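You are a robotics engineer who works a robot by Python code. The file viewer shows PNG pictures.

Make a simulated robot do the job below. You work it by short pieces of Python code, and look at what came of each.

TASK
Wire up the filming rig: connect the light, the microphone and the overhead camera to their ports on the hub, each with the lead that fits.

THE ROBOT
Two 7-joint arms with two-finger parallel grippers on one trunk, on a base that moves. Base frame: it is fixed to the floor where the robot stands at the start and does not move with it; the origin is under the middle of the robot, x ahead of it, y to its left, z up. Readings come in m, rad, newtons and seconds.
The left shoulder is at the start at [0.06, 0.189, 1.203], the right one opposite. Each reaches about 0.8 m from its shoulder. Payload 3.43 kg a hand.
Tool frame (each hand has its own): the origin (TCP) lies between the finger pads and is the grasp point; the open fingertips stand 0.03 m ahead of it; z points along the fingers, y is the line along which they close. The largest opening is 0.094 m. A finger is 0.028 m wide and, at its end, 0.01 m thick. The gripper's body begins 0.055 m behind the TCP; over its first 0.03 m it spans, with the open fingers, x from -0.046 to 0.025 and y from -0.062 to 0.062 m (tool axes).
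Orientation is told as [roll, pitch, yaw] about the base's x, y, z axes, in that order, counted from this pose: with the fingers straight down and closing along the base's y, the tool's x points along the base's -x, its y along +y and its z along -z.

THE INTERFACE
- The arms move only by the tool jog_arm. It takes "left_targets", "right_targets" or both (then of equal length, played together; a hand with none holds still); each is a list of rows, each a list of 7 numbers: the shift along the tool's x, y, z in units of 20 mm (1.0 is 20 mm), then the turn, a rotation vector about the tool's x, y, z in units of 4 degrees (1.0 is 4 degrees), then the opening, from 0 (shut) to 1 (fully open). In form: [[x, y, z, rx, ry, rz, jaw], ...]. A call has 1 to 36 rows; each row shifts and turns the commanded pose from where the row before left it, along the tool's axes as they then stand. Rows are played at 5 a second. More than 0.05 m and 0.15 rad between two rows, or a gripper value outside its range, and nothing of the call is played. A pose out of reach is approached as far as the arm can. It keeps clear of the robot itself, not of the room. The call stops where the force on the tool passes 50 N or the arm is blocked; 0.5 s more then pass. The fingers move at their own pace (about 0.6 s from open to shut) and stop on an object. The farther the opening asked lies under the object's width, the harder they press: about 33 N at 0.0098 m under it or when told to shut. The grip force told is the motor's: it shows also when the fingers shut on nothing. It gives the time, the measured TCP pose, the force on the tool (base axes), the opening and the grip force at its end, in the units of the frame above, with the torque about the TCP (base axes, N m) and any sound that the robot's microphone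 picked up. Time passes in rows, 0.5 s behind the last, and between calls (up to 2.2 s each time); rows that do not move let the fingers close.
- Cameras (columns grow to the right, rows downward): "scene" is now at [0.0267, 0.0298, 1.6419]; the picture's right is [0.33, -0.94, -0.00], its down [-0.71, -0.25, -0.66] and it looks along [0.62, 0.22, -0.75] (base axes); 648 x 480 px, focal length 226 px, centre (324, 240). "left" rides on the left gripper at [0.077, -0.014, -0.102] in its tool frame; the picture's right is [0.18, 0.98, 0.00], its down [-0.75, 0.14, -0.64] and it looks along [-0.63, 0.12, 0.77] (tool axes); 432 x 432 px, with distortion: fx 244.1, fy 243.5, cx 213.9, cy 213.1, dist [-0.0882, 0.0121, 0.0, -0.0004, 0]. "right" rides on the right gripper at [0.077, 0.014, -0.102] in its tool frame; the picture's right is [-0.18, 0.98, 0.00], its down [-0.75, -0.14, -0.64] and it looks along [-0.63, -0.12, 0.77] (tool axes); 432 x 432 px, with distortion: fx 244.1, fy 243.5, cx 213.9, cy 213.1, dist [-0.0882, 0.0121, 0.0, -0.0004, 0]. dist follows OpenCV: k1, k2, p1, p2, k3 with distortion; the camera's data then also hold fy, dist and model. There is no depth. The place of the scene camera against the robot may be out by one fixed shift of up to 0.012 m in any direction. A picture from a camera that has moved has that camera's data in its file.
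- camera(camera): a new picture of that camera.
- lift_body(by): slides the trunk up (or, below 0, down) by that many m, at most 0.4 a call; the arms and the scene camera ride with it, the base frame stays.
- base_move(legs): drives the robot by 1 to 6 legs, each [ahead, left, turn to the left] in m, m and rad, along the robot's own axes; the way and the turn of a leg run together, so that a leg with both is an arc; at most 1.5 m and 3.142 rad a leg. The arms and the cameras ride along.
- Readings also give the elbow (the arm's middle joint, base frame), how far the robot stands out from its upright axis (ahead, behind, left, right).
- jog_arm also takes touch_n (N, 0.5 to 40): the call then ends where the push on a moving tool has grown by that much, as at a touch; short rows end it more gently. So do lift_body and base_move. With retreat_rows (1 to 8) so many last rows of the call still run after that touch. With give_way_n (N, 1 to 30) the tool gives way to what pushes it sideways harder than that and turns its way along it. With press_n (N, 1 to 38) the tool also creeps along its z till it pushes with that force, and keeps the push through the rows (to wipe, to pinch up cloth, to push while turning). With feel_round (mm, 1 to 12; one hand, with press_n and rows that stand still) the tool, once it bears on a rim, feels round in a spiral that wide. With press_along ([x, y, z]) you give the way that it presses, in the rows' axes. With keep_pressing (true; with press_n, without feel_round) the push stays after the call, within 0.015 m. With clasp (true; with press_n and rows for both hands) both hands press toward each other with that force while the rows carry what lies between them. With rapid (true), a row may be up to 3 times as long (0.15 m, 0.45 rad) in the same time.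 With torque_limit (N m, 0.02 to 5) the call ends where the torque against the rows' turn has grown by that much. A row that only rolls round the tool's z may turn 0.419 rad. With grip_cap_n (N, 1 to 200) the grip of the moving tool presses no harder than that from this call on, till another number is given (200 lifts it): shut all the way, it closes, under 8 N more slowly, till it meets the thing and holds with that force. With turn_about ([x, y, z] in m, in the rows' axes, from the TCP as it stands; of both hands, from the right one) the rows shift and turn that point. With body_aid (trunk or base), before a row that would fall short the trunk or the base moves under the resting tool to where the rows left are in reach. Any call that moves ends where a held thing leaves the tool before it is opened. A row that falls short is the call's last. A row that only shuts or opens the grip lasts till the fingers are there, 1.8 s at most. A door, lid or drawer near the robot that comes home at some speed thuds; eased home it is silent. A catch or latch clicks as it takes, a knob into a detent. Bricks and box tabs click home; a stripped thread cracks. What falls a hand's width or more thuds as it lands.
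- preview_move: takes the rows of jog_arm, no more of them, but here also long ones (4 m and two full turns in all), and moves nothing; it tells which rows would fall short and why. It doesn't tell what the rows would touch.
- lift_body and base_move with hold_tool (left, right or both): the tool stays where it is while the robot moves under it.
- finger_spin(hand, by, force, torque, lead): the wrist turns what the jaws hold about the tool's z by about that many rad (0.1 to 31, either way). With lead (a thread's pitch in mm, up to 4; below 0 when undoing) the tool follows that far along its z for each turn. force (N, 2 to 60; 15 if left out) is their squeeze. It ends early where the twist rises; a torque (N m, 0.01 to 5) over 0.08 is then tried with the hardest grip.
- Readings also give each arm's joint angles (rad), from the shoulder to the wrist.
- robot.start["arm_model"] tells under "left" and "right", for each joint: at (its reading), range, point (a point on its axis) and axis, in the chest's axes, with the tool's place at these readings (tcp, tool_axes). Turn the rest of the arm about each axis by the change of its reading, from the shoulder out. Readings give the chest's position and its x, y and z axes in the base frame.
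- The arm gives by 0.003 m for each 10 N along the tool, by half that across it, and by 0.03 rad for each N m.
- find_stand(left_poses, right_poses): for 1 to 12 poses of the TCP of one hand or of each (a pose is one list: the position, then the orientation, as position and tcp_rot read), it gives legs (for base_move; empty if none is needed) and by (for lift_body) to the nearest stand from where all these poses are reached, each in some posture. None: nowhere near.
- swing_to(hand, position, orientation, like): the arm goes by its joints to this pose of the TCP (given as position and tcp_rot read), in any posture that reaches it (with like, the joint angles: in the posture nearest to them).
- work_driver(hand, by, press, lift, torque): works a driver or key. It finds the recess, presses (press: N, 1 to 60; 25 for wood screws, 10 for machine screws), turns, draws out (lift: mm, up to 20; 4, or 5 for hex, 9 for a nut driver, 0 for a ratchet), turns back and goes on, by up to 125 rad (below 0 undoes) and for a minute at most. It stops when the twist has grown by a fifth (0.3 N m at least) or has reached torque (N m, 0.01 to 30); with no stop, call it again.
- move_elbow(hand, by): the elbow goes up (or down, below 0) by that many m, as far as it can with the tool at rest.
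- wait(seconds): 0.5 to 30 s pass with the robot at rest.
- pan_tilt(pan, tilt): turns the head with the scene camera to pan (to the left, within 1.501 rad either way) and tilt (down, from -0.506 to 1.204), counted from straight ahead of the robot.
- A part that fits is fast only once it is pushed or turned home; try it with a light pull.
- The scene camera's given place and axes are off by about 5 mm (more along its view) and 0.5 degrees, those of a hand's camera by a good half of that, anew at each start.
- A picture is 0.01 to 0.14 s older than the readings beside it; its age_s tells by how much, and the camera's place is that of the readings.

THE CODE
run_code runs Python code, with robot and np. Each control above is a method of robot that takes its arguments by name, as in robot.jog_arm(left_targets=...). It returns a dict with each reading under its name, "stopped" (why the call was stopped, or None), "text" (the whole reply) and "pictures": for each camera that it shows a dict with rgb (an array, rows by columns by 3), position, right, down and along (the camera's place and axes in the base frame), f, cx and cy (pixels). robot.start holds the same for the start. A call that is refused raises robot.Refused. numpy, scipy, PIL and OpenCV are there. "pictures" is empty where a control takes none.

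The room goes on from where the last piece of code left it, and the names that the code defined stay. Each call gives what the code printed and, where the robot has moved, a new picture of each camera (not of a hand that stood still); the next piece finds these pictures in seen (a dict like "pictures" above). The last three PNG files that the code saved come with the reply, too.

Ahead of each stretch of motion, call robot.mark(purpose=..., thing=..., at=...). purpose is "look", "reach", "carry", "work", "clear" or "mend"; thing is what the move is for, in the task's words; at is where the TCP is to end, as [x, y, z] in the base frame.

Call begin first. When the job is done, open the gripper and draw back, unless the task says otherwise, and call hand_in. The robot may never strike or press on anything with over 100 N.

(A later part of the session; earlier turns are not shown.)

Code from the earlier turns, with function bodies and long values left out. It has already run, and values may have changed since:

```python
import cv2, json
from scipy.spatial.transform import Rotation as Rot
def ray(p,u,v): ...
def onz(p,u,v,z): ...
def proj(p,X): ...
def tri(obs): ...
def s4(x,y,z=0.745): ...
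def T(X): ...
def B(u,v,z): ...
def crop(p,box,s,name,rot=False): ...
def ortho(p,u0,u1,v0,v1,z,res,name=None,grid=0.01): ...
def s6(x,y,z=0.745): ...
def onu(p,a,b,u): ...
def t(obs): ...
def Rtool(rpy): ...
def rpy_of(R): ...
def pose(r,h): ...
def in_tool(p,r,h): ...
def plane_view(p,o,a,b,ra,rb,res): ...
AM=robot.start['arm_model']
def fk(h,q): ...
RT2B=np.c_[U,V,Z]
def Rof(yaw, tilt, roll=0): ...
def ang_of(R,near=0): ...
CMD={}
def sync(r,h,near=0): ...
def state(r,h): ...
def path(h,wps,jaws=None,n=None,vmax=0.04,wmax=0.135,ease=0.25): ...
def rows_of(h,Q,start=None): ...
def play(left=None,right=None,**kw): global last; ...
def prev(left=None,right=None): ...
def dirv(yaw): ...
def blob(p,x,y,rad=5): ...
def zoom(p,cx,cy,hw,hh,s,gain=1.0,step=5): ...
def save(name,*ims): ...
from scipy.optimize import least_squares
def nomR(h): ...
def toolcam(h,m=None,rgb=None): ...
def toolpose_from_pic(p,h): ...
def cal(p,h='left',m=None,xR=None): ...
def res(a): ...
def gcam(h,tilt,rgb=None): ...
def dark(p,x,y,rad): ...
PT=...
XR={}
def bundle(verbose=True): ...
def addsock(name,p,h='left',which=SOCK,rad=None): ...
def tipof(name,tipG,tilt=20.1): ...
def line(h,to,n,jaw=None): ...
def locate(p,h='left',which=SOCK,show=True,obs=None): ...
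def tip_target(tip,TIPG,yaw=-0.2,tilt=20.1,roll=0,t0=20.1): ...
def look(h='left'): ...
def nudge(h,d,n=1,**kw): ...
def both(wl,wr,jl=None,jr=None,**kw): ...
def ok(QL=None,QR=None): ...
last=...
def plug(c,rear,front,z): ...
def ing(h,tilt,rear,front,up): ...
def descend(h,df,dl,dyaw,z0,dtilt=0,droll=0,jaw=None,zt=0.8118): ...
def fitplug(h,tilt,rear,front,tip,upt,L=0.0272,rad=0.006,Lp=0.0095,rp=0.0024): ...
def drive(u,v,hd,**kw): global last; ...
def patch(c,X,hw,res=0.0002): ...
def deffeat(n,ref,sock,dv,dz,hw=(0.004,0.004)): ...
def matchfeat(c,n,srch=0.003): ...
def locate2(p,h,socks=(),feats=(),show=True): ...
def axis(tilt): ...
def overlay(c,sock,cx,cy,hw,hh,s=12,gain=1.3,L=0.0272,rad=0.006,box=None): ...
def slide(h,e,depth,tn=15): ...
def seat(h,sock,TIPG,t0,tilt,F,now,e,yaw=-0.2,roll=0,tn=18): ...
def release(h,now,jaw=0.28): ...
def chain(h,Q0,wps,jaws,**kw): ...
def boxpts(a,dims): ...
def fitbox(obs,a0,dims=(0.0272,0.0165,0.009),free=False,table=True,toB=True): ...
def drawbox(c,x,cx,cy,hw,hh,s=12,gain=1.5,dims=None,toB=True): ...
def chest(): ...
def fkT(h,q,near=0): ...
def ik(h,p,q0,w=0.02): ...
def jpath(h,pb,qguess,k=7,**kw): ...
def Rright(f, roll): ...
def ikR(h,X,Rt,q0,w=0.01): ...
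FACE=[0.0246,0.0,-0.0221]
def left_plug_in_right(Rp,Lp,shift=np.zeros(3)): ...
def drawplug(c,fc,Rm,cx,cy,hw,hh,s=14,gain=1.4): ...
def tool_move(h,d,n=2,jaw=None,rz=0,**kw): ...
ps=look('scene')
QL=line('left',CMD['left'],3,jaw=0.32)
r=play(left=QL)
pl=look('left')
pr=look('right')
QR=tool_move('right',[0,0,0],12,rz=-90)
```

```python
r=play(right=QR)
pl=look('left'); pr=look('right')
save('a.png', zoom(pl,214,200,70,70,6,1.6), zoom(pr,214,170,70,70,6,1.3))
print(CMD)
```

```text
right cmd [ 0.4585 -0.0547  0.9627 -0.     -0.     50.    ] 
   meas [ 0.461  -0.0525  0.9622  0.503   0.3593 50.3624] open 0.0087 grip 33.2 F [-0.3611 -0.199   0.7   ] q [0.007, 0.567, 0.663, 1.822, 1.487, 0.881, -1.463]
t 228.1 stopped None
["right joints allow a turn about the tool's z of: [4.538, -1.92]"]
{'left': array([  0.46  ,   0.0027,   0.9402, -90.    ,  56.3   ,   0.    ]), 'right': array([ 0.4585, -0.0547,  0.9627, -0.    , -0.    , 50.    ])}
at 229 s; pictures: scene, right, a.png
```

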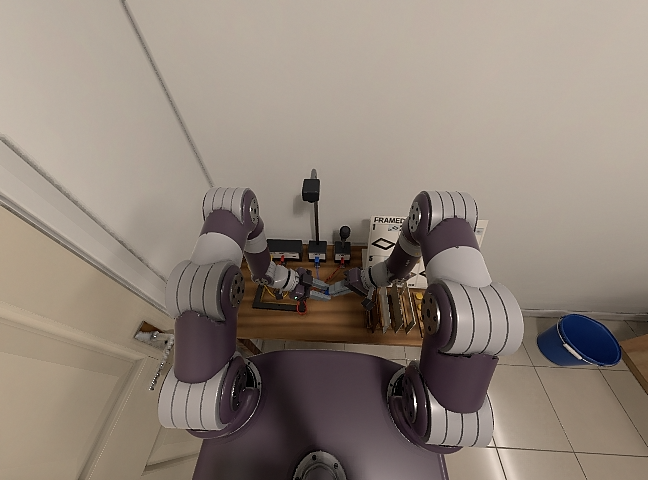

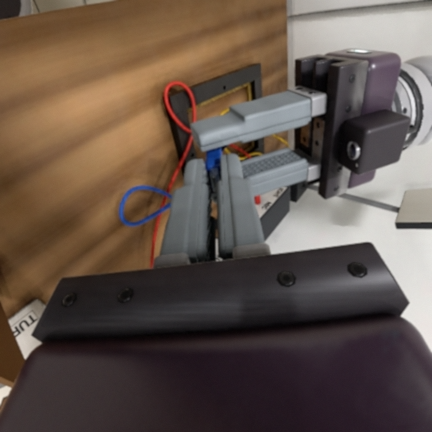

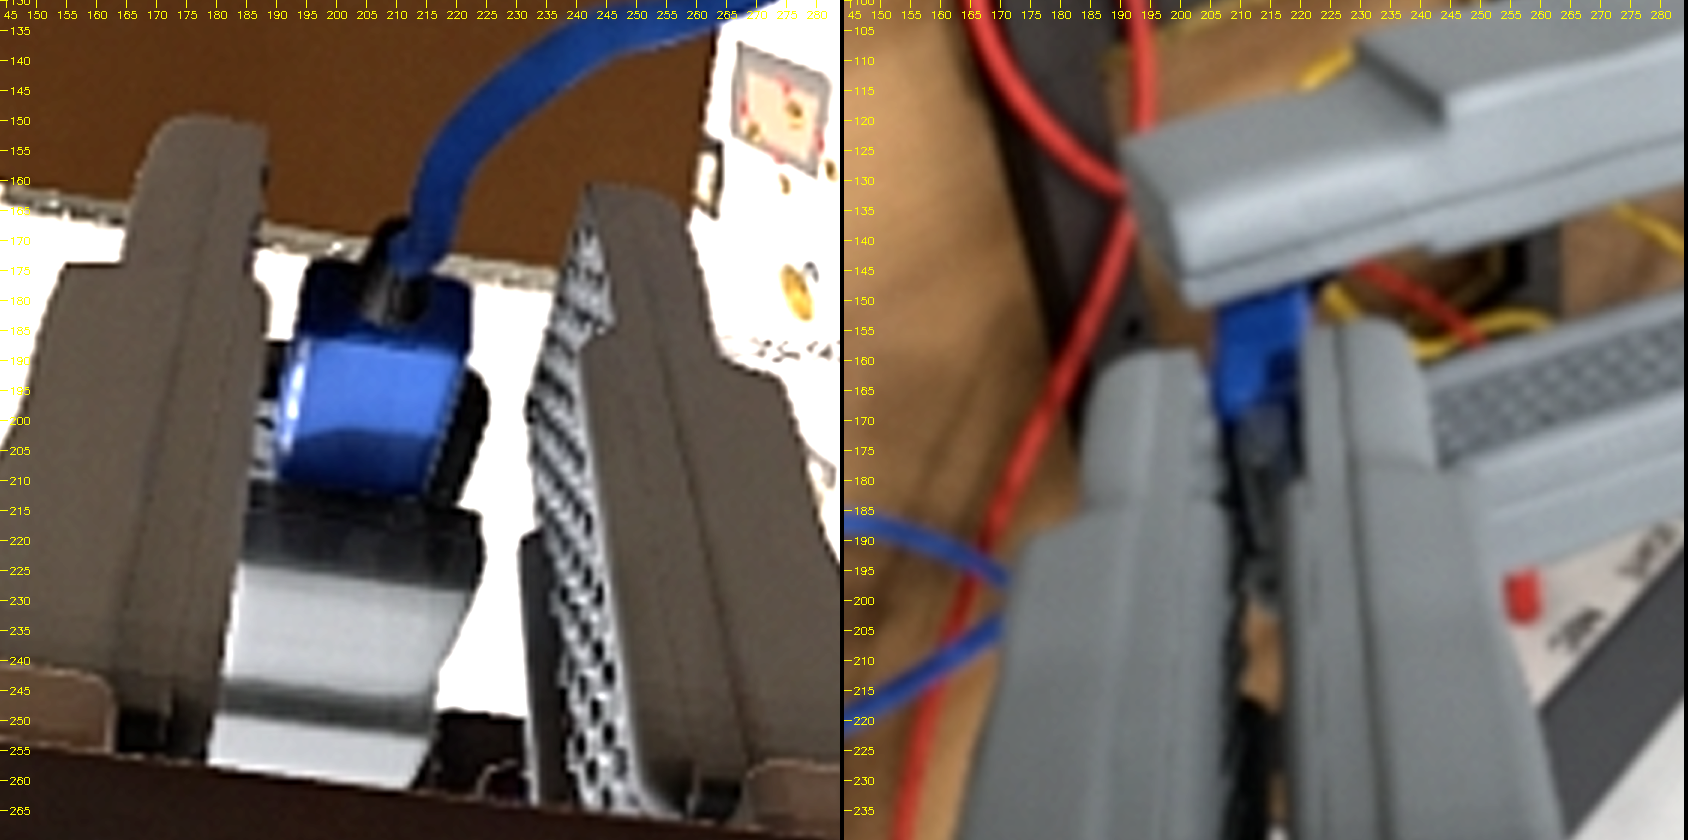

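```python
G=gcam('left',16.3,pl['rgb'])
save('a.png', zoom(G,208,192,28,28,16,2.2), zoom(pr,214,170,28,28,16,1.5))
```

```text
at 229 s; pictures: a.png
```

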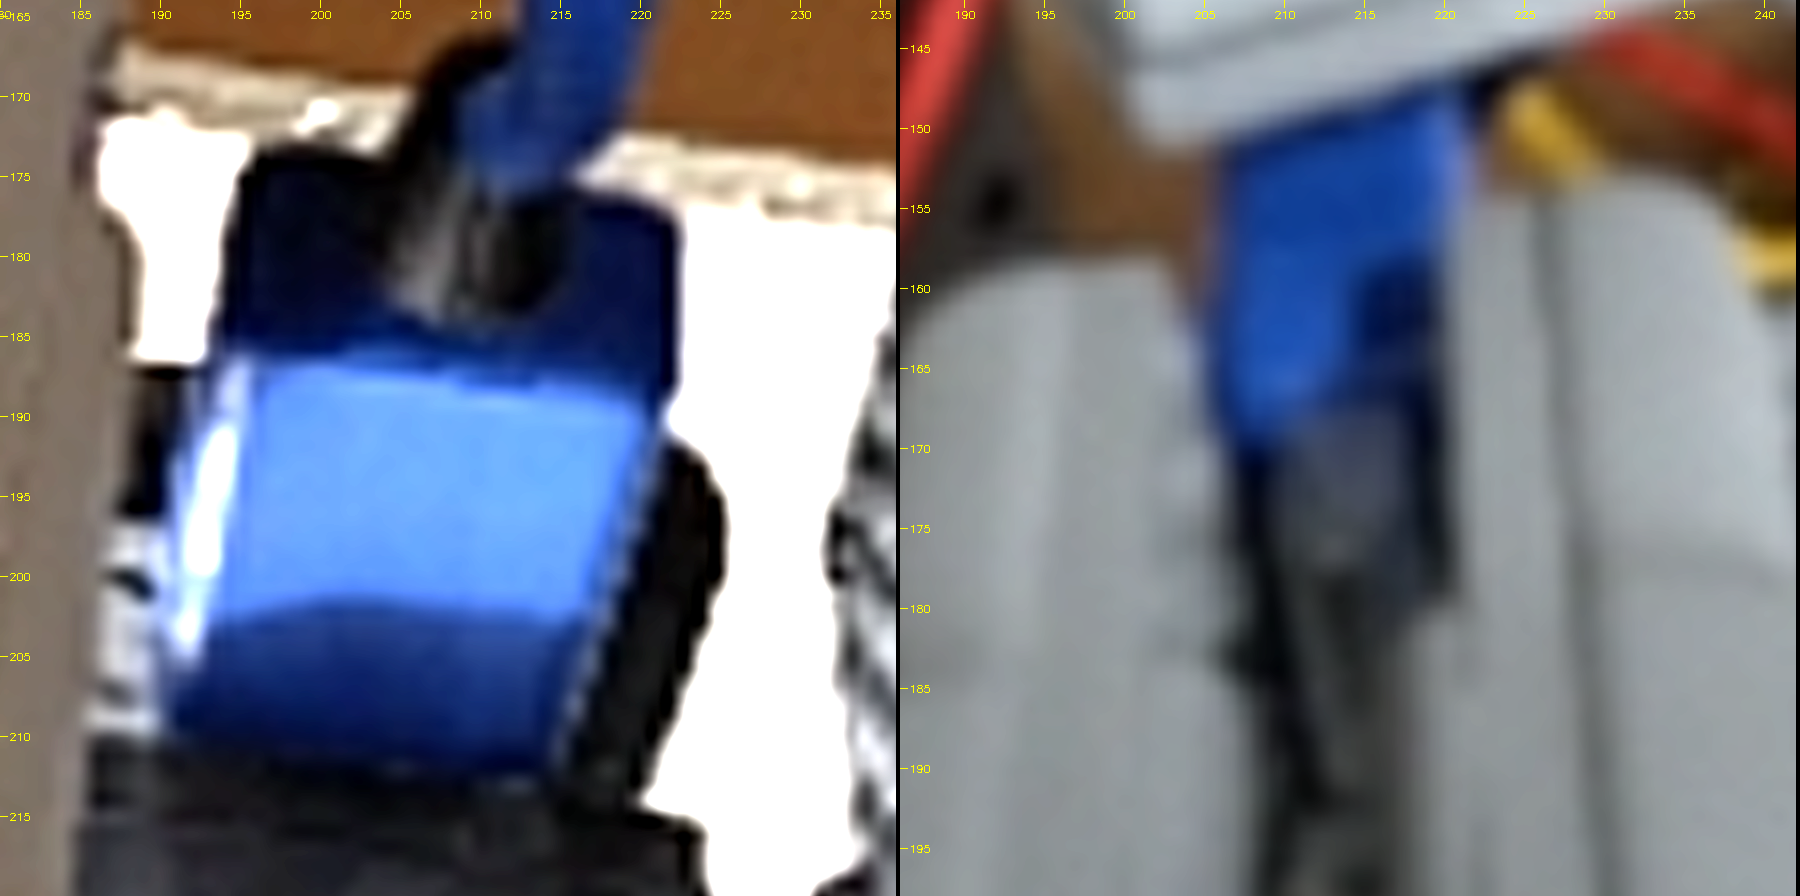

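```python
obs=[(G,(-1,-1,-1),np.array([195,172.7])),(G,(-1,1,-1),np.array([222.8,176.5])),(G,(-1,-1,1),np.array([193.2,186])),(G,(-1,1,1),np.array([222,189.5])),(G,(1,-1,1),np.array([189.5,209.8])),(G,(1,1,1),np.array([215,213]))]
D=(0.0268,0.0163,0.009)
x=fitbox(obs,[0.012,0,-0.02,0,0,0],dims=D,table=False,toB=False)
f=boxpts(x,D); print('face',f(1,0,0))
R6=Rof(0,6.0); R16=Rof(0,16.3)
print('FACE in 16.3 frame',RT2B.T@R16@R6.T@RT2B@np.array(FACE))
# right hand's view of things
xl,Rl=toolpose_from_pic(pl,'left'); xr,Rr=toolpose_from_pic(pr,'right')
M=RT2B.T@R16@Rl.T
print('right tip in left grip frame',M@(xr+Rr@np.array([0,0,0.03])-xl),'axis',M@Rr[:,2],'y',M@Rr[:,1])
save('a.png',drawbox(G,x,208,192,28,28,16,2.0,dims=D,toB=False))
```

```text
centre [ 0.0137 -0.002  -0.0172] yaw,pitch,roll [ 1.105  -4.0192 -0.5542] [] cost 1.2
face [ 0.0271 -0.0018 -0.0182]
FACE in 16.3 frame [ 0.0282 -0.     -0.0173]
right tip in left grip frame [ 0.0262  0.     -0.018 ] axis [-1.     -0.001   0.0013] y [ 0.0013 -0.0005  1.    ]
at 229 s; pictures: a.png
```

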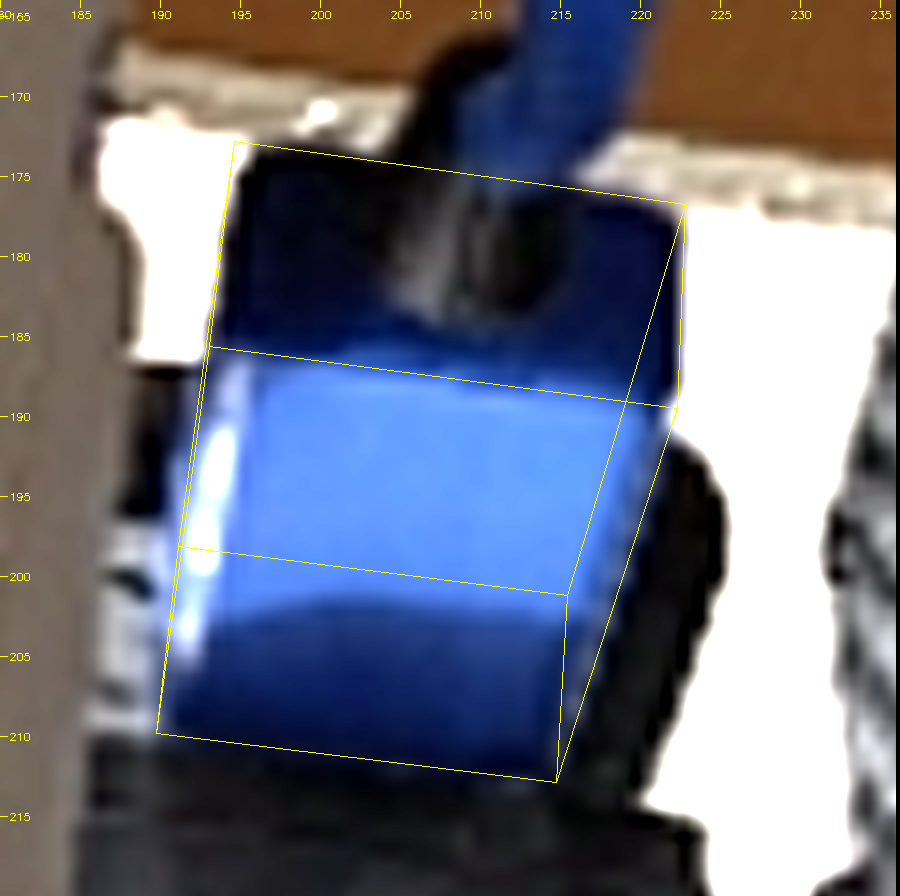

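```python
p=CMD['left']+[-0.002,0,0,0,0,0]
robot.mark(purpose="reach", thing="blue lead's plug", at=[float(x) for x in B(*p[:3])])
QL=np.array([[*p,0.26],[*p,0.16],[*p,0.0],[*p,0.0]])
r=play(left=QL)
print(T(r['right_force']), r['right_opening'])
pl=look('left'); pr=look('right')
save('a.png', zoom(pl,214,200,70,70,6,1.6), zoom(pr,214,170,70,70,6,1.3))
```

```text
left cmd [  0.458    0.0027   0.9402 -90.      56.3      0.    ] 
   meas [  0.4594   0.0041   0.9403 -90.0155  56.1503   0.1915] open 0.0161 grip 32.0 F [ 0.0104  0.2827 -0.4   ] q [0.014, 0.876, 0.356, 1.967, -1.539, -0.979, -0.075]
t 229.7 stopped None
["left joints allow a turn about the tool's z of: [3.316, -3.142]"]
[0.8531 0.1102 0.5   ] 0.0087
at 230 s; pictures: scene, left, a.png
```

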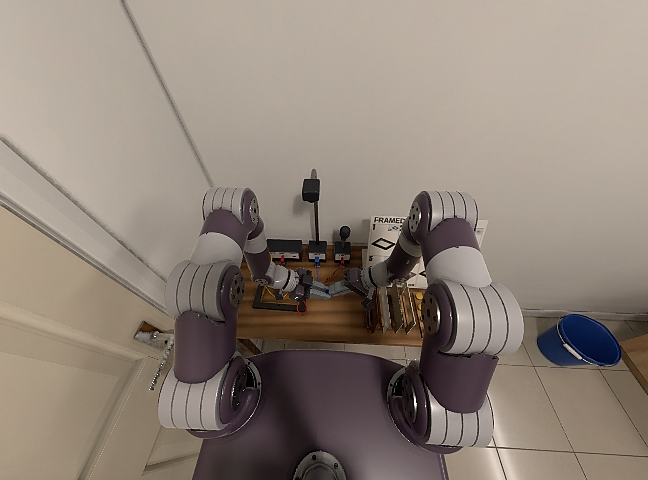

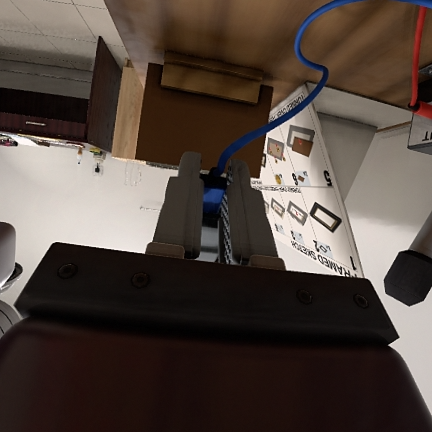

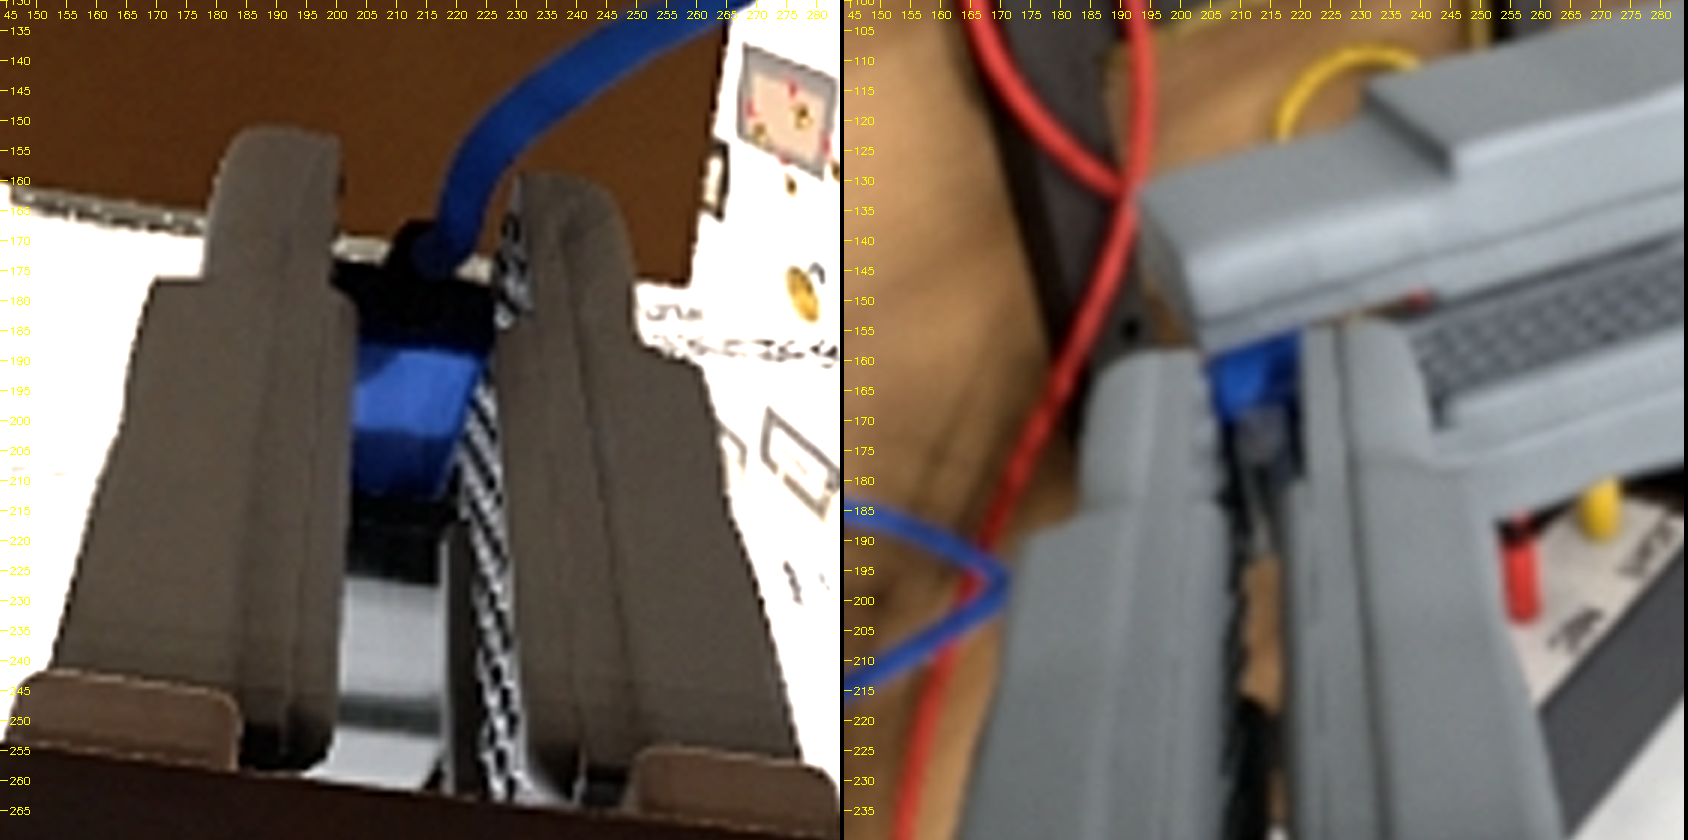

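```python
Q0=np.array([[*CMD['right'],0.2],[*CMD['right'],0.3]])
Q1=tool_move('right',[0,0,-0.025],3,jaw=0.45); Q1[:,6]=[0.36,0.42,0.45]
QR=np.vstack([Q0,Q1])
robot.mark(purpose="clear", thing="blue lead's plug", at=[float(x) for x in B(*QR[-1][:3])])
r=play(right=QR)
print(r['left_opening'])
pl=look('left'); pr=look('right')
save('a.png', zoom(pl,212,198,34,34,12,2.0), zoom(pr,214,140,34,34,12,1.4))
```

```text
right cmd [ 0.4585 -0.0738  0.9788 -0.     -0.     50.    ] 
   meas [ 0.4606 -0.0717  0.978  -0.3936 -0.3588 50.3051] open 0.0424 grip 0.0 F [-0.5757 -0.2619 -0.2   ] q [0.07, 0.527, 0.635, 1.859, 1.396, 0.894, -1.412]
t 232.1 stopped None
["right joints allow a turn about the tool's z of: [4.538, -1.92]"]
0.0161
at 232 s; pictures: scene, right, a.png
```

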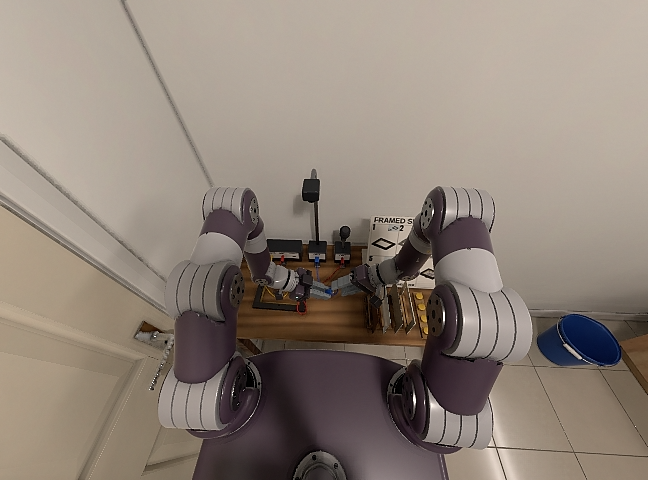

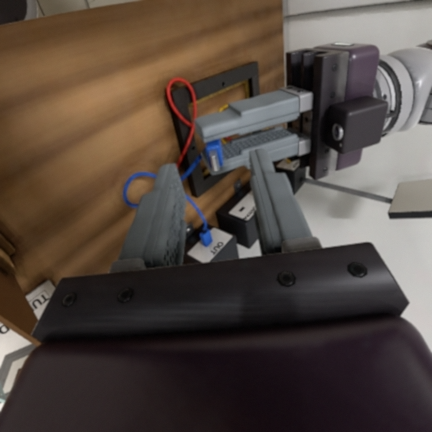

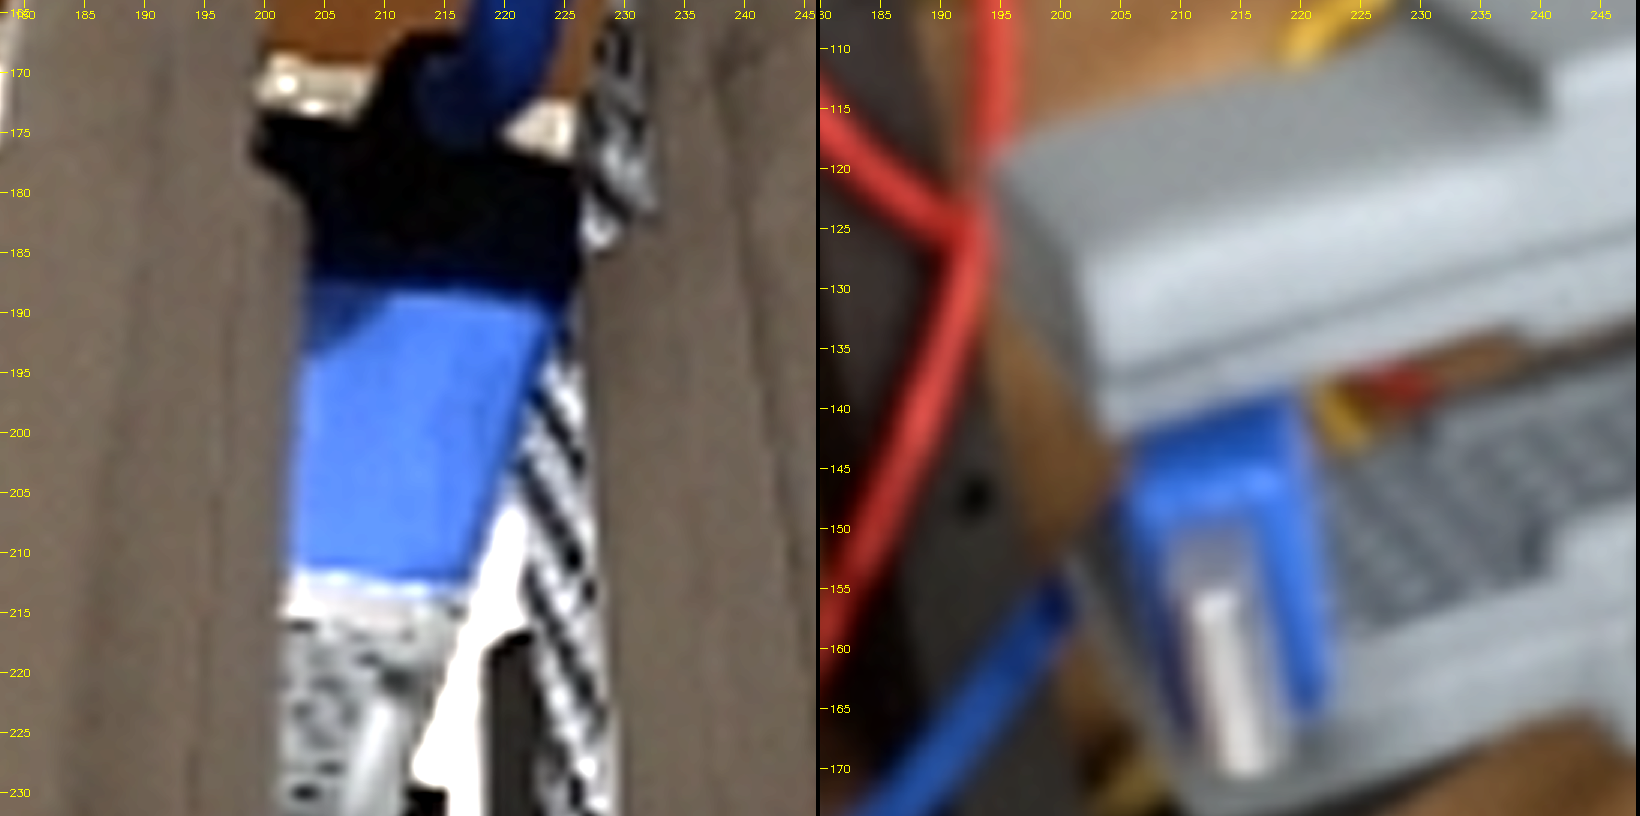

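```python
G=gcam('left',16.3,pl['rgb'])
xl,Rl=toolpose_from_pic(pl,'left'); M=RT2B.T@R16@Rl.T
cr=cal(pr,'right')
def GR(sh):
    c=dict(cr); c['position']=M@(cr['position']-xl)+sh
    for k in('right','down','along'): c[k]=M@cr[k]
    return c
oL=[((-1,-1,-1),(199,173.2)),((-1,1,-1),(226.5,177.3)),((-1,1,1),(225.8,190)),((1,1,1),(218.7,213.3))]
oR=[((1,-1,-1),(204.8,147.3)),((1,-1,1),(219.9,143.8)),((1,1,1),(223,166.3))]
oS=[((-1,-1),(209.7,155)),((-1,1),(216.5,153.8)),((1,1),(218.7,170.8)),((1,-1),(212,171.8))]
def shell(x,j,k,l=0.008):
    R=Rot.from_euler('ZYX',[x[3],-x[4],x[5]],degrees=True).as_matrix(); return x[:3]+R@np.array([0.0134+l,j*0.006,k*0.00225])
def res(x):
    f=boxpts(x,D); c=GR(x[6:9]); o=[]
    for ijk,px in oL: o+=list((proj(G,f(*ijk))[0]-px)/0.6)
    for ijk,px in oR: o+=list((proj(c,f(*ijk))[0]-px)/0.7)
    for jk,px in oS: o+=list((proj(c,shell(x,*jk))[0]-px)/0.7)
    return np.r_[o,x[6:9]/0.0012,x[1]/0.0003,x[3]/1.0,x[5]/1.0,x[4]/3.0]
s=least_squares(res,[0.014,0,-0.018,0,0,0,0,0,0],x_scale=[.001]*3+[1]*3+[.001]*3); xb=s.x
print(xb,2*s.cost); print(np.round(s.fun,1))
TIPB=shell(xb,0,0); print('tip',TIPB)
def dr(c,cx,cy):
    im=drawbox(c,xb,cx,cy,30,30,14,1.6,dims=D,toB=False); o=np.array([int(cx-30),int(cy-30)])
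    for l in (0,0.008):
        q=((proj(c,np.array([shell(xb,j,k,l) for j,k in((1,1),(1,-1),(-1,-1),(-1,1))]))-o)*14).astype('int32'); cv2.polylines(im,[q],True,(255,0,0),1)
    return im
save('a.png',dr(G,212,198),dr(GR(xb[6:9]),214,150))
```

```text
[ 0.0159  0.0004 -0.0189  0.6853 -2.1693 -0.3977 -0.0012 -0.0001 -0.0005] 23.105282769869095
[-0.2  0.3 -0.2  0.2  0.4 -0.7 -1.6  0.4  1.6  0.  -1.3  2.2 -0.3 -0.1
 -0.7  0.2 -0.7  0.5  0.4 -1.4  0.8 -1.6 -1.  -0.1 -0.5  1.2  0.7 -0.4
 -0.7]
tip [ 0.0372  0.0006 -0.0197]
at 232 s; pictures: a.png
```

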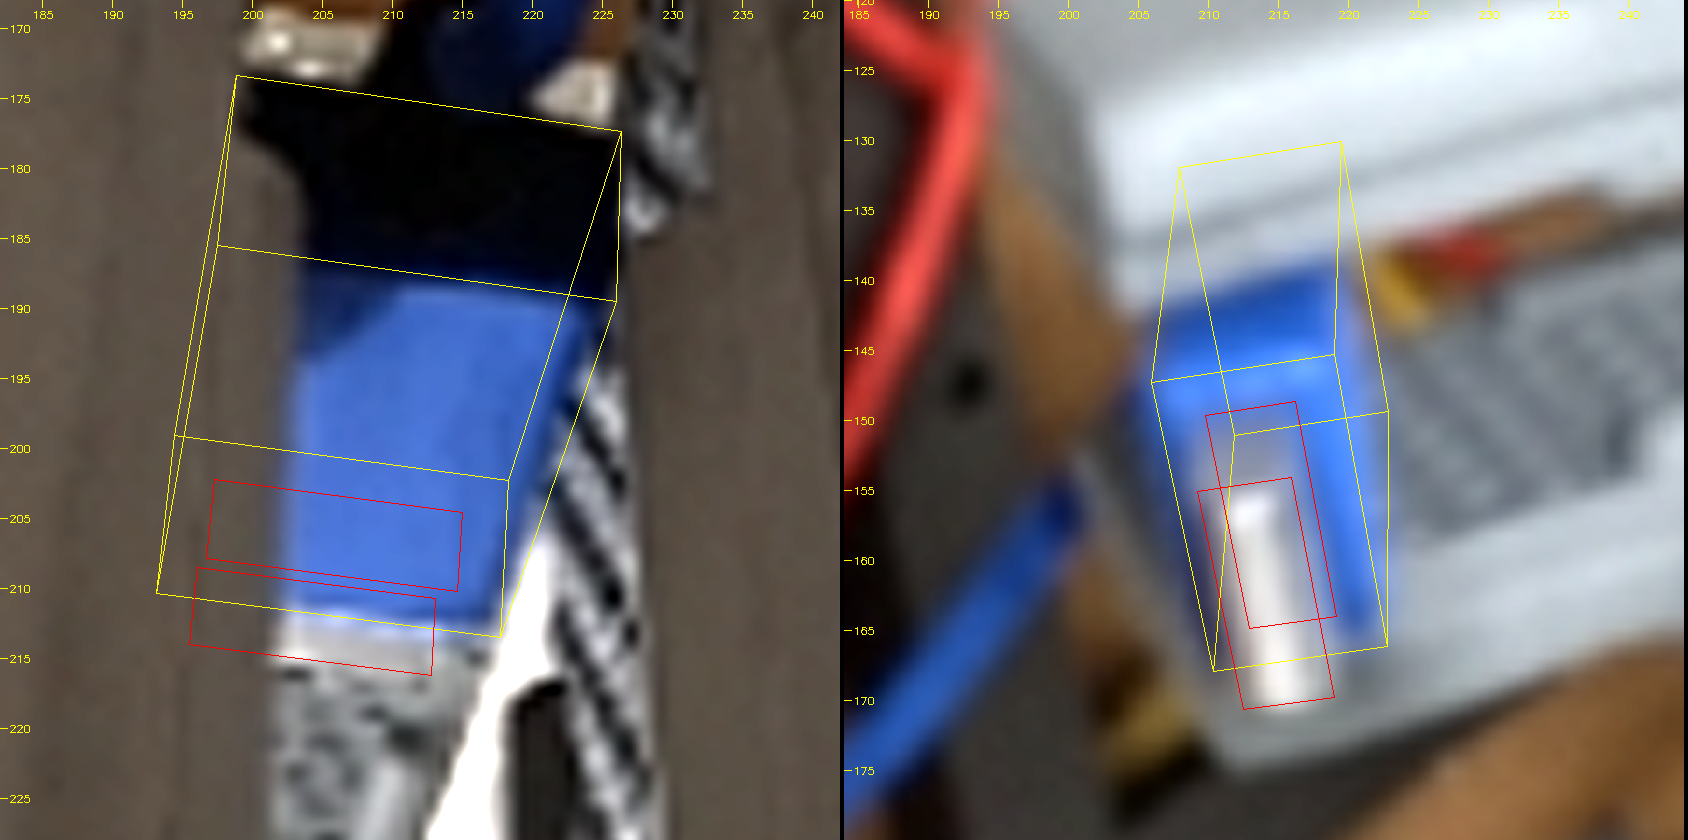

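```python
TIPB=np.array([0.0372,0.0003,-0.0195]); TB=16.3; TILT=17.8
pre=tip_target(PT['hcam']+[-0.012,0,0.0],TIPB,yaw=-0.2,tilt=TILT,t0=TB); print(pre)
wl=[[0.50,0.07,0.925,-48,38,0],[0.575,0.125,0.875,-6,20,0],pre]
wr=[[0.45,-0.13,1.02,0,0,38],[0.42,-0.24,1.05,0,0,15]]
QL,QR=both(wl,wr,jr=[0.6,0.8])
print(len(QL))
keepc={k:v.copy() for k,v in CMD.items()}
rp=robot.preview_move(left_targets=rows_of('left',QL),right_targets=rows_of('right',QR)); print(rp['text'])
print(AM['left']['range'])
for g in ([-0.1,1.1,0.3,1.1,0,0.35,0.1],[0.0,0.9,0.35,1.4,-2.5,-0.4,2.0],[0.0,0.9,0.35,1.4,-1.5,-0.4,1.5]):
    print(ik('left',pre,np.array(g)))
# local continuation
q=np.array(last['left_joint angles'])
for w in QL:
    q,e=ik('left',w[:6],q); print(np.round(w[:6],3),np.round(q,2),round(e,4))
```

```text
[ 0.6255  0.1336  0.8446 -0.2    17.8     0.    ]
17
every row is in reach
[[-2.25147, 2.25147], [-0.31416, 2.70526], [-0.45379, 1.65806], [0.03491, 2.56563], [-2.86234, 2.86234], [-2.00713, 0.95993], [-3.00197, 3.00197]]
(array([-0.0851,  0.8167,  0.7861,  1.1428, -0.2833,  0.0904,  0.3648]), np.float64(0.001278961670054692))
(array([-0.0855,  1.0284,  0.3281,  1.4938, -2.1857,  0.0317,  2.2689]), np.float64(0.0003347855655989075))
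(array([-0.0856,  0.9725,  0.4444,  1.4125, -1.4625,  0.0261,  1.5455]), np.float64(0.00010963683709475334))
[  0.459   0.004   0.94  -89.039  55.878   0.   ] [ 0.02  0.88  0.36  1.97 -1.52 -0.98 -0.08] 0.0
[  0.461   0.009   0.94  -86.157  54.613   0.   ] [ 0.02  0.86  0.37  1.99 -1.47 -0.96 -0.1 ] 0.0
[  0.464   0.018   0.939 -81.351  52.507   0.   ] [ 0.03  0.83  0.39  2.02 -1.37 -0.93 -0.12] 0.0
[  0.47    0.029   0.938 -74.62   49.564   0.   ] [ 0.04  0.79  0.42  2.06 -1.23 -0.9  -0.16] 0.0001
[  0.477   0.04    0.935 -67.545  46.479   0.   ] [ 0.03  0.75  0.44  2.09 -1.09 -0.87 -0.17] 0.0001
[  0.485   0.051   0.932 -60.467  43.401   0.   ] [ 0.02  0.73  0.46  2.1  -0.95 -0.84 -0.17] 0.0001
[  0.493   0.062   0.928 -53.386  40.33    0.   ] [-0.    0.71  0.46  2.11 -0.81 -0.8  -0.16] 0.0001
[  0.502   0.072   0.924 -46.302  37.265   0.   ] [-0.03  0.7   0.46  2.11 -0.67 -0.75 -0.13] 0.0
[  0.511   0.082   0.919 -39.224  34.187   0.   ] [-0.05  0.7   0.45  2.1  -0.55 -0.69 -0.1 ] 0.0
[  0.52    0.091   0.914 -32.149  31.101   0.   ] [-0.08  0.71  0.44  2.07 -0.43 -0.61 -0.06] 0.0
[  0.53    0.1     0.907 -25.071  28.023   0.   ] [-0.1   0.73  0.42  2.03 -0.31 -0.53 -0.02] 0.0
[  0.542   0.109   0.898 -17.982  24.969   0.   ] [-0.11  0.77  0.39  1.98 -0.21 -0.43  0.01] 0.0001
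[  0.558   0.118   0.886 -10.87   21.97    0.   ] [-0.11  0.82  0.36  1.89 -0.09 -0.31  0.02] 0.0001
[ 0.584  0.127  0.869 -4.4   19.377  0.   ] [-0.1   0.92  0.3   1.77  0.05 -0.18 -0.02] 0.0002
[ 0.607  0.131  0.856 -1.824 18.395  0.   ] [-0.09  1.02  0.23  1.67  0.19 -0.11 -0.13] 0.0005
[ 0.621  0.133  0.847 -0.594 17.942  0.   ] [-0.09  1.12  0.11  1.66  0.36 -0.07 -0.28] 0.0011
[ 0.626  0.134  0.845 -0.2   17.8    0.   ] [-0.09  1.17  0.04  1.68  0.45 -0.06 -0.37] 0.0007
at 232 s; pictures: scene
```

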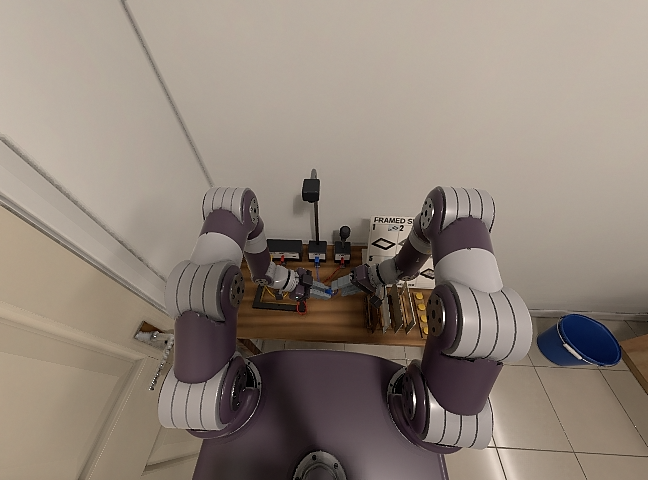

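```python
robot.mark(purpose="carry", thing="blue lead's plug to the hub's CAMERA port", at=[float(x) for x in B(*pre[:3])])
r=play(left=QL,right=QR)
pl=look('left')
F=dict(socks=[],feats=['co_txt','co_ll','co_lr','hub_lr','li_txt','hub_ll','cam_txt'])
try:
    now=locate2(pl,'left',**F); print('tip err',tipof('now',TIPB,TB)-PT['hcam'])
except Exception as e: print('loc fail',e)
c=cal(pl,'left',None,XR['now'])
save('a.png',overlay(c,'hcam',210,210,36,36,12,1.4,L=0.012,box=(0.006,0.00225)), zoom(pl,216,216,216,216,2,1.2,step=20))
```

```text
left cmd [ 0.6255  0.1336  0.8446 -0.2    17.8     0.    ] 
   meas [ 0.6278  0.1359  0.8443 -0.2051 17.8192 -0.2727] open 0.016 grip 31.9 F [ 0.9316  0.3196 -0.3   ] q [-0.08, 1.134, 0.105, 1.635, 0.408, -0.051, -0.328]
right cmd [ 0.42 -0.24  1.05  0.    0.   15.  ] 
   meas [ 0.4205 -0.2395  1.0488  0.3566  0.0594 15.3553] open 0.0744 grip 0.1 F [-0.2457 -0.9108 -0.2   ] q [0.309, 0.182, 0.353, 2.196, 0.501, 0.55, -0.766]
t 235.8 stopped None
["left joints allow a turn about the tool's z of: [2.793, -5.76]", "right joints allow a turn about the tool's z of: [3.665, -2.269]"]
[('co_txt', 0.97), ('co_ll', 0.99), ('co_lr', 0.99), ('hub_lr', -0.47), ('li_txt', 0.95), ('hub_ll', 0.72), ('cam_txt', 0.39)] cost 2.0 pose [0.6283 0.1342 0.8443] [-0.163  17.993  -0.3258]
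tip err [-0.0092  0.0005 -0.0002]
at 236 s; pictures: scene, right, left, a.png
```

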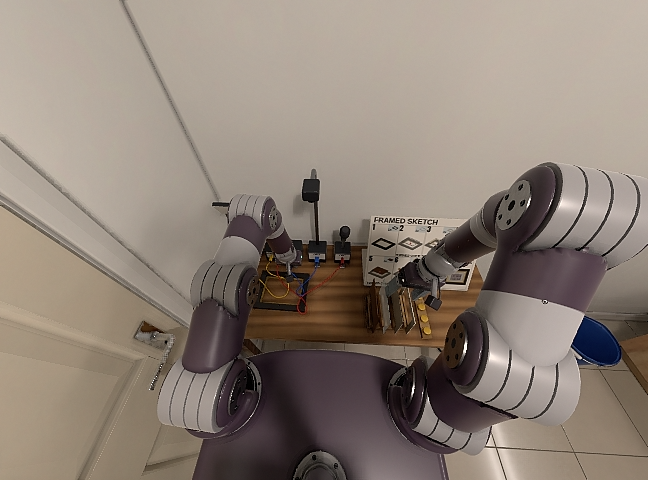

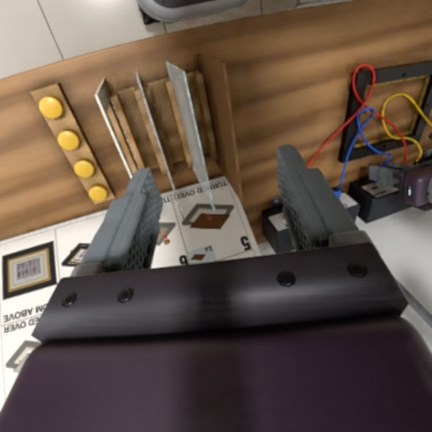

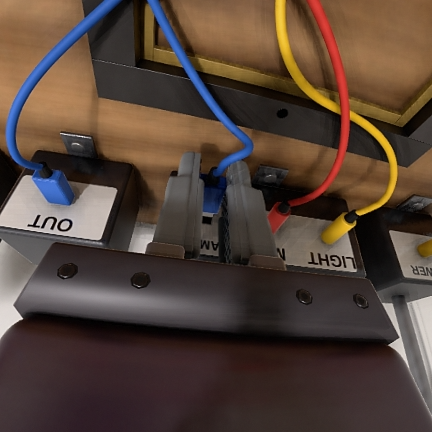

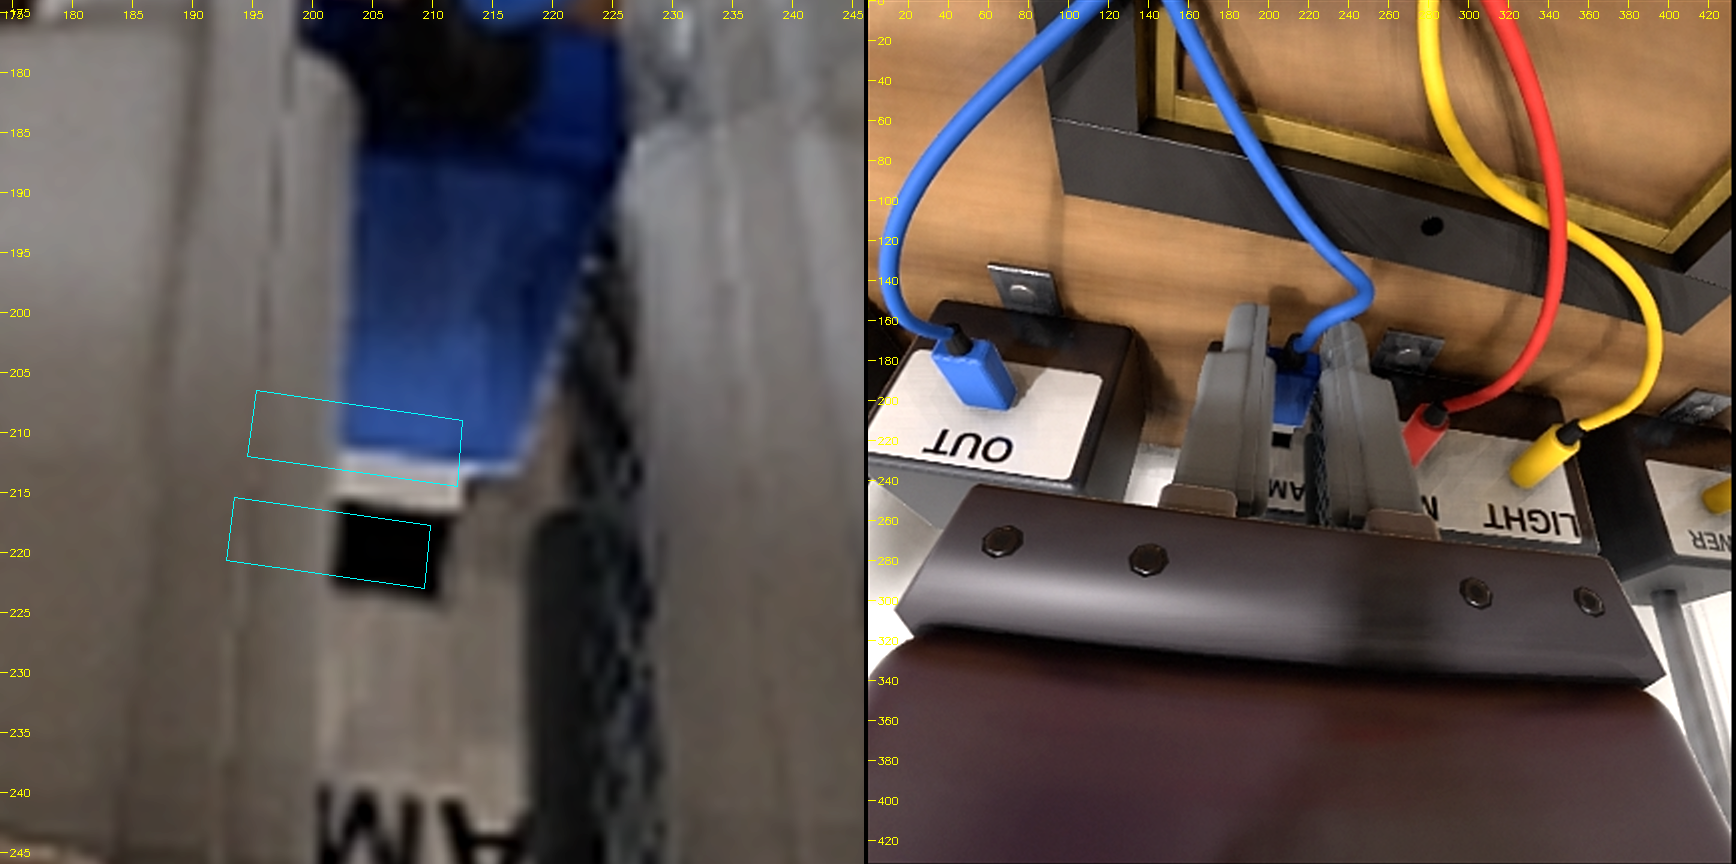

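```python
F=dict(socks=[],feats=['co_txt','co_ll','co_lr','li_txt'])
robot.mark(purpose="work", thing="blue lead's plug into the hub's CAMERA port", at=[float(x) for x in B(*(pre[:3]+[0.02,0,0]))])
r=nudge('left',[0.007,-0.0004,0.0002,0,0,0],2)
pl=look('left'); now=locate2(pl,'left',**F); print('tip err',tipof('now',TIPB,TB)-PT['hcam'])
c=cal(pl,'left',None,XR['now'])
save('a.png',overlay(c,'hcam',210,210,30,30,14,1.4,L=0.0,box=(0.0065,0.00275)))
```

```text
left cmd [ 0.6325  0.1332  0.8448 -0.2    17.8     0.    ] 
   meas [ 0.6335  0.1344  0.8447 -0.1833 17.8767 -0.3817] open 0.016 grip 31.9 F [-0.8531 -0.1102  0.9   ] q [-0.079, 1.187, 0.007, 1.669, 0.492, -0.038, -0.415]
t 236.6 stopped None
["left joints allow a turn about the tool's z of: [2.618, -5.76]"]
[('co_txt', 0.97), ('co_ll', 0.99), ('co_lr', 0.99), ('li_txt', 0.94)] cost 2.9 pose [0.6339 0.1345 0.8457] [-0.1609 17.9371 -0.3328]
tip err [-0.0035  0.0008  0.0012]
at 237 s; pictures: scene, left, a.png
```

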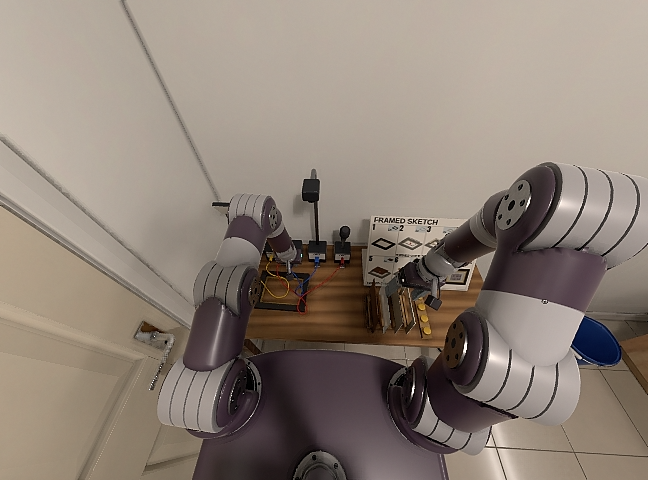

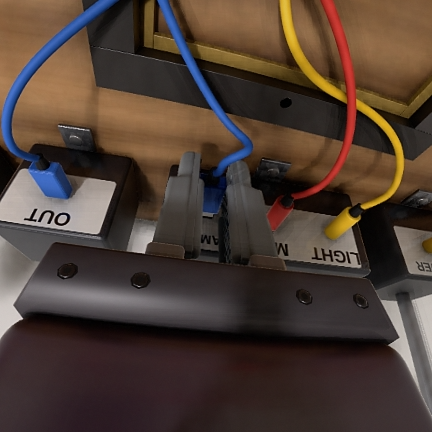

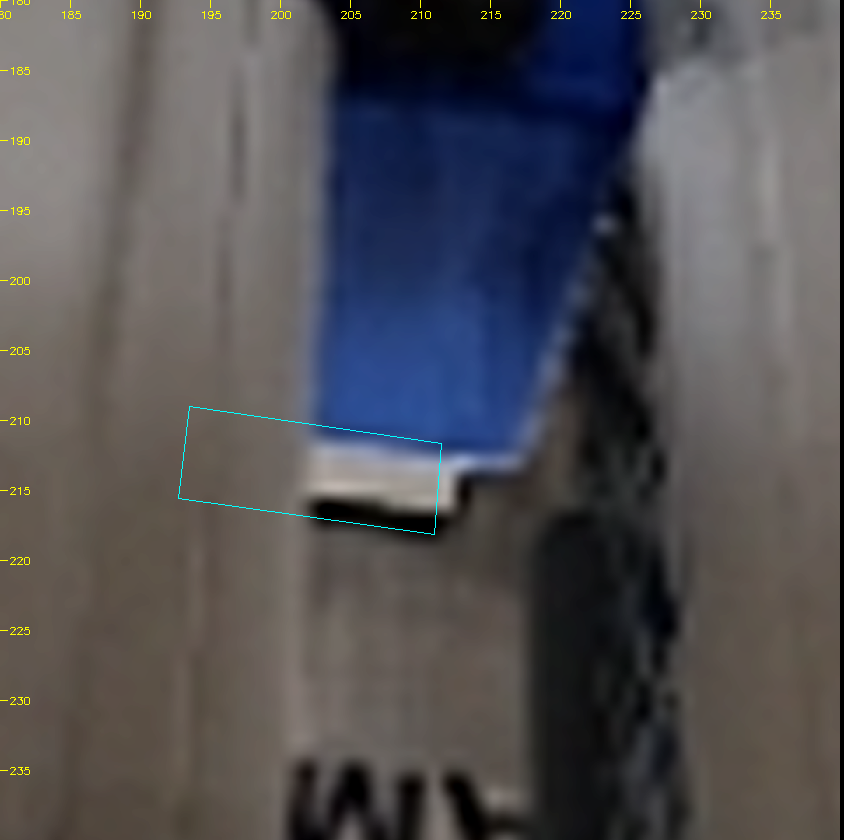

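```python
r=nudge('left',[0.0015,-0.0005,-0.001,0,0,0],1)
r=play(line('left',CMD['left'],2),press_n=16,feel_round=4,press_along=axis(TILT))
pl=look('left'); now=locate2(pl,'left',**F); print('tip err',tipof('now',TIPB,TB)-PT['hcam'])
c=cal(pl,'left',None,XR['now'])
save('a.png',overlay(c,'hcam',210,205,36,36,12,1.6,L=0.0,box=(0.0082,0.0045)))
```

```text
left cmd [ 0.634   0.1327  0.8438 -0.2    17.8     0.    ] 
   meas [ 0.634   0.1338  0.8437 -0.1657 17.8766 -0.3272] open 0.016 grip 31.9 F [-0.6645 -0.754  -0.3   ] q [-0.079, 1.21, -0.033, 1.682, 0.531, -0.038, -0.452]
t 237.0 stopped None
["left joints allow a turn about the tool's z of: [2.443, -5.76]"]
left cmd [ 0.634   0.1327  0.8438 -0.2    17.8     0.    ] 
   meas [ 0.6479  0.135   0.845  -0.0152 14.612   0.8316] open 0.016 grip 32.3 F [-4.9782  1.2439  2.8   ] q [-0.084, 1.471, -0.466, 1.759, 2.852, -0.129, -2.773]
t 241.9 stopped stopped in row 2 (left hand): it sank and bears again, or is held from two sides; the commanded pose is now the measured one
['left hand out of reach, approached as far as the arm can: row 2 (row 2: joint 5 at its end (1 is at the shoulder); short by 0.0 m and 0.0 rad)', "left joints allow a turn about the tool's z of: [0.175, -5.76]", 'the left tool went since the first touch: [0.0055, 0.0059, 0.0018]', 'heard: snap', 'stopped in row 2 (left hand): it sank and bears again, or is held from two sides; the commanded pose is now the measured one']
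[('co_txt', 0.96), ('co_ll', 0.99), ('co_lr', 0.94), ('li_txt', 0.98)] cost 3.8 pose [0.648  0.134  0.8454] [-0.0451 14.5818  0.9565]
tip err [ 0.0094  0.0008 -0.0013]
at 242 s; pictures: scene, left, a.png
```

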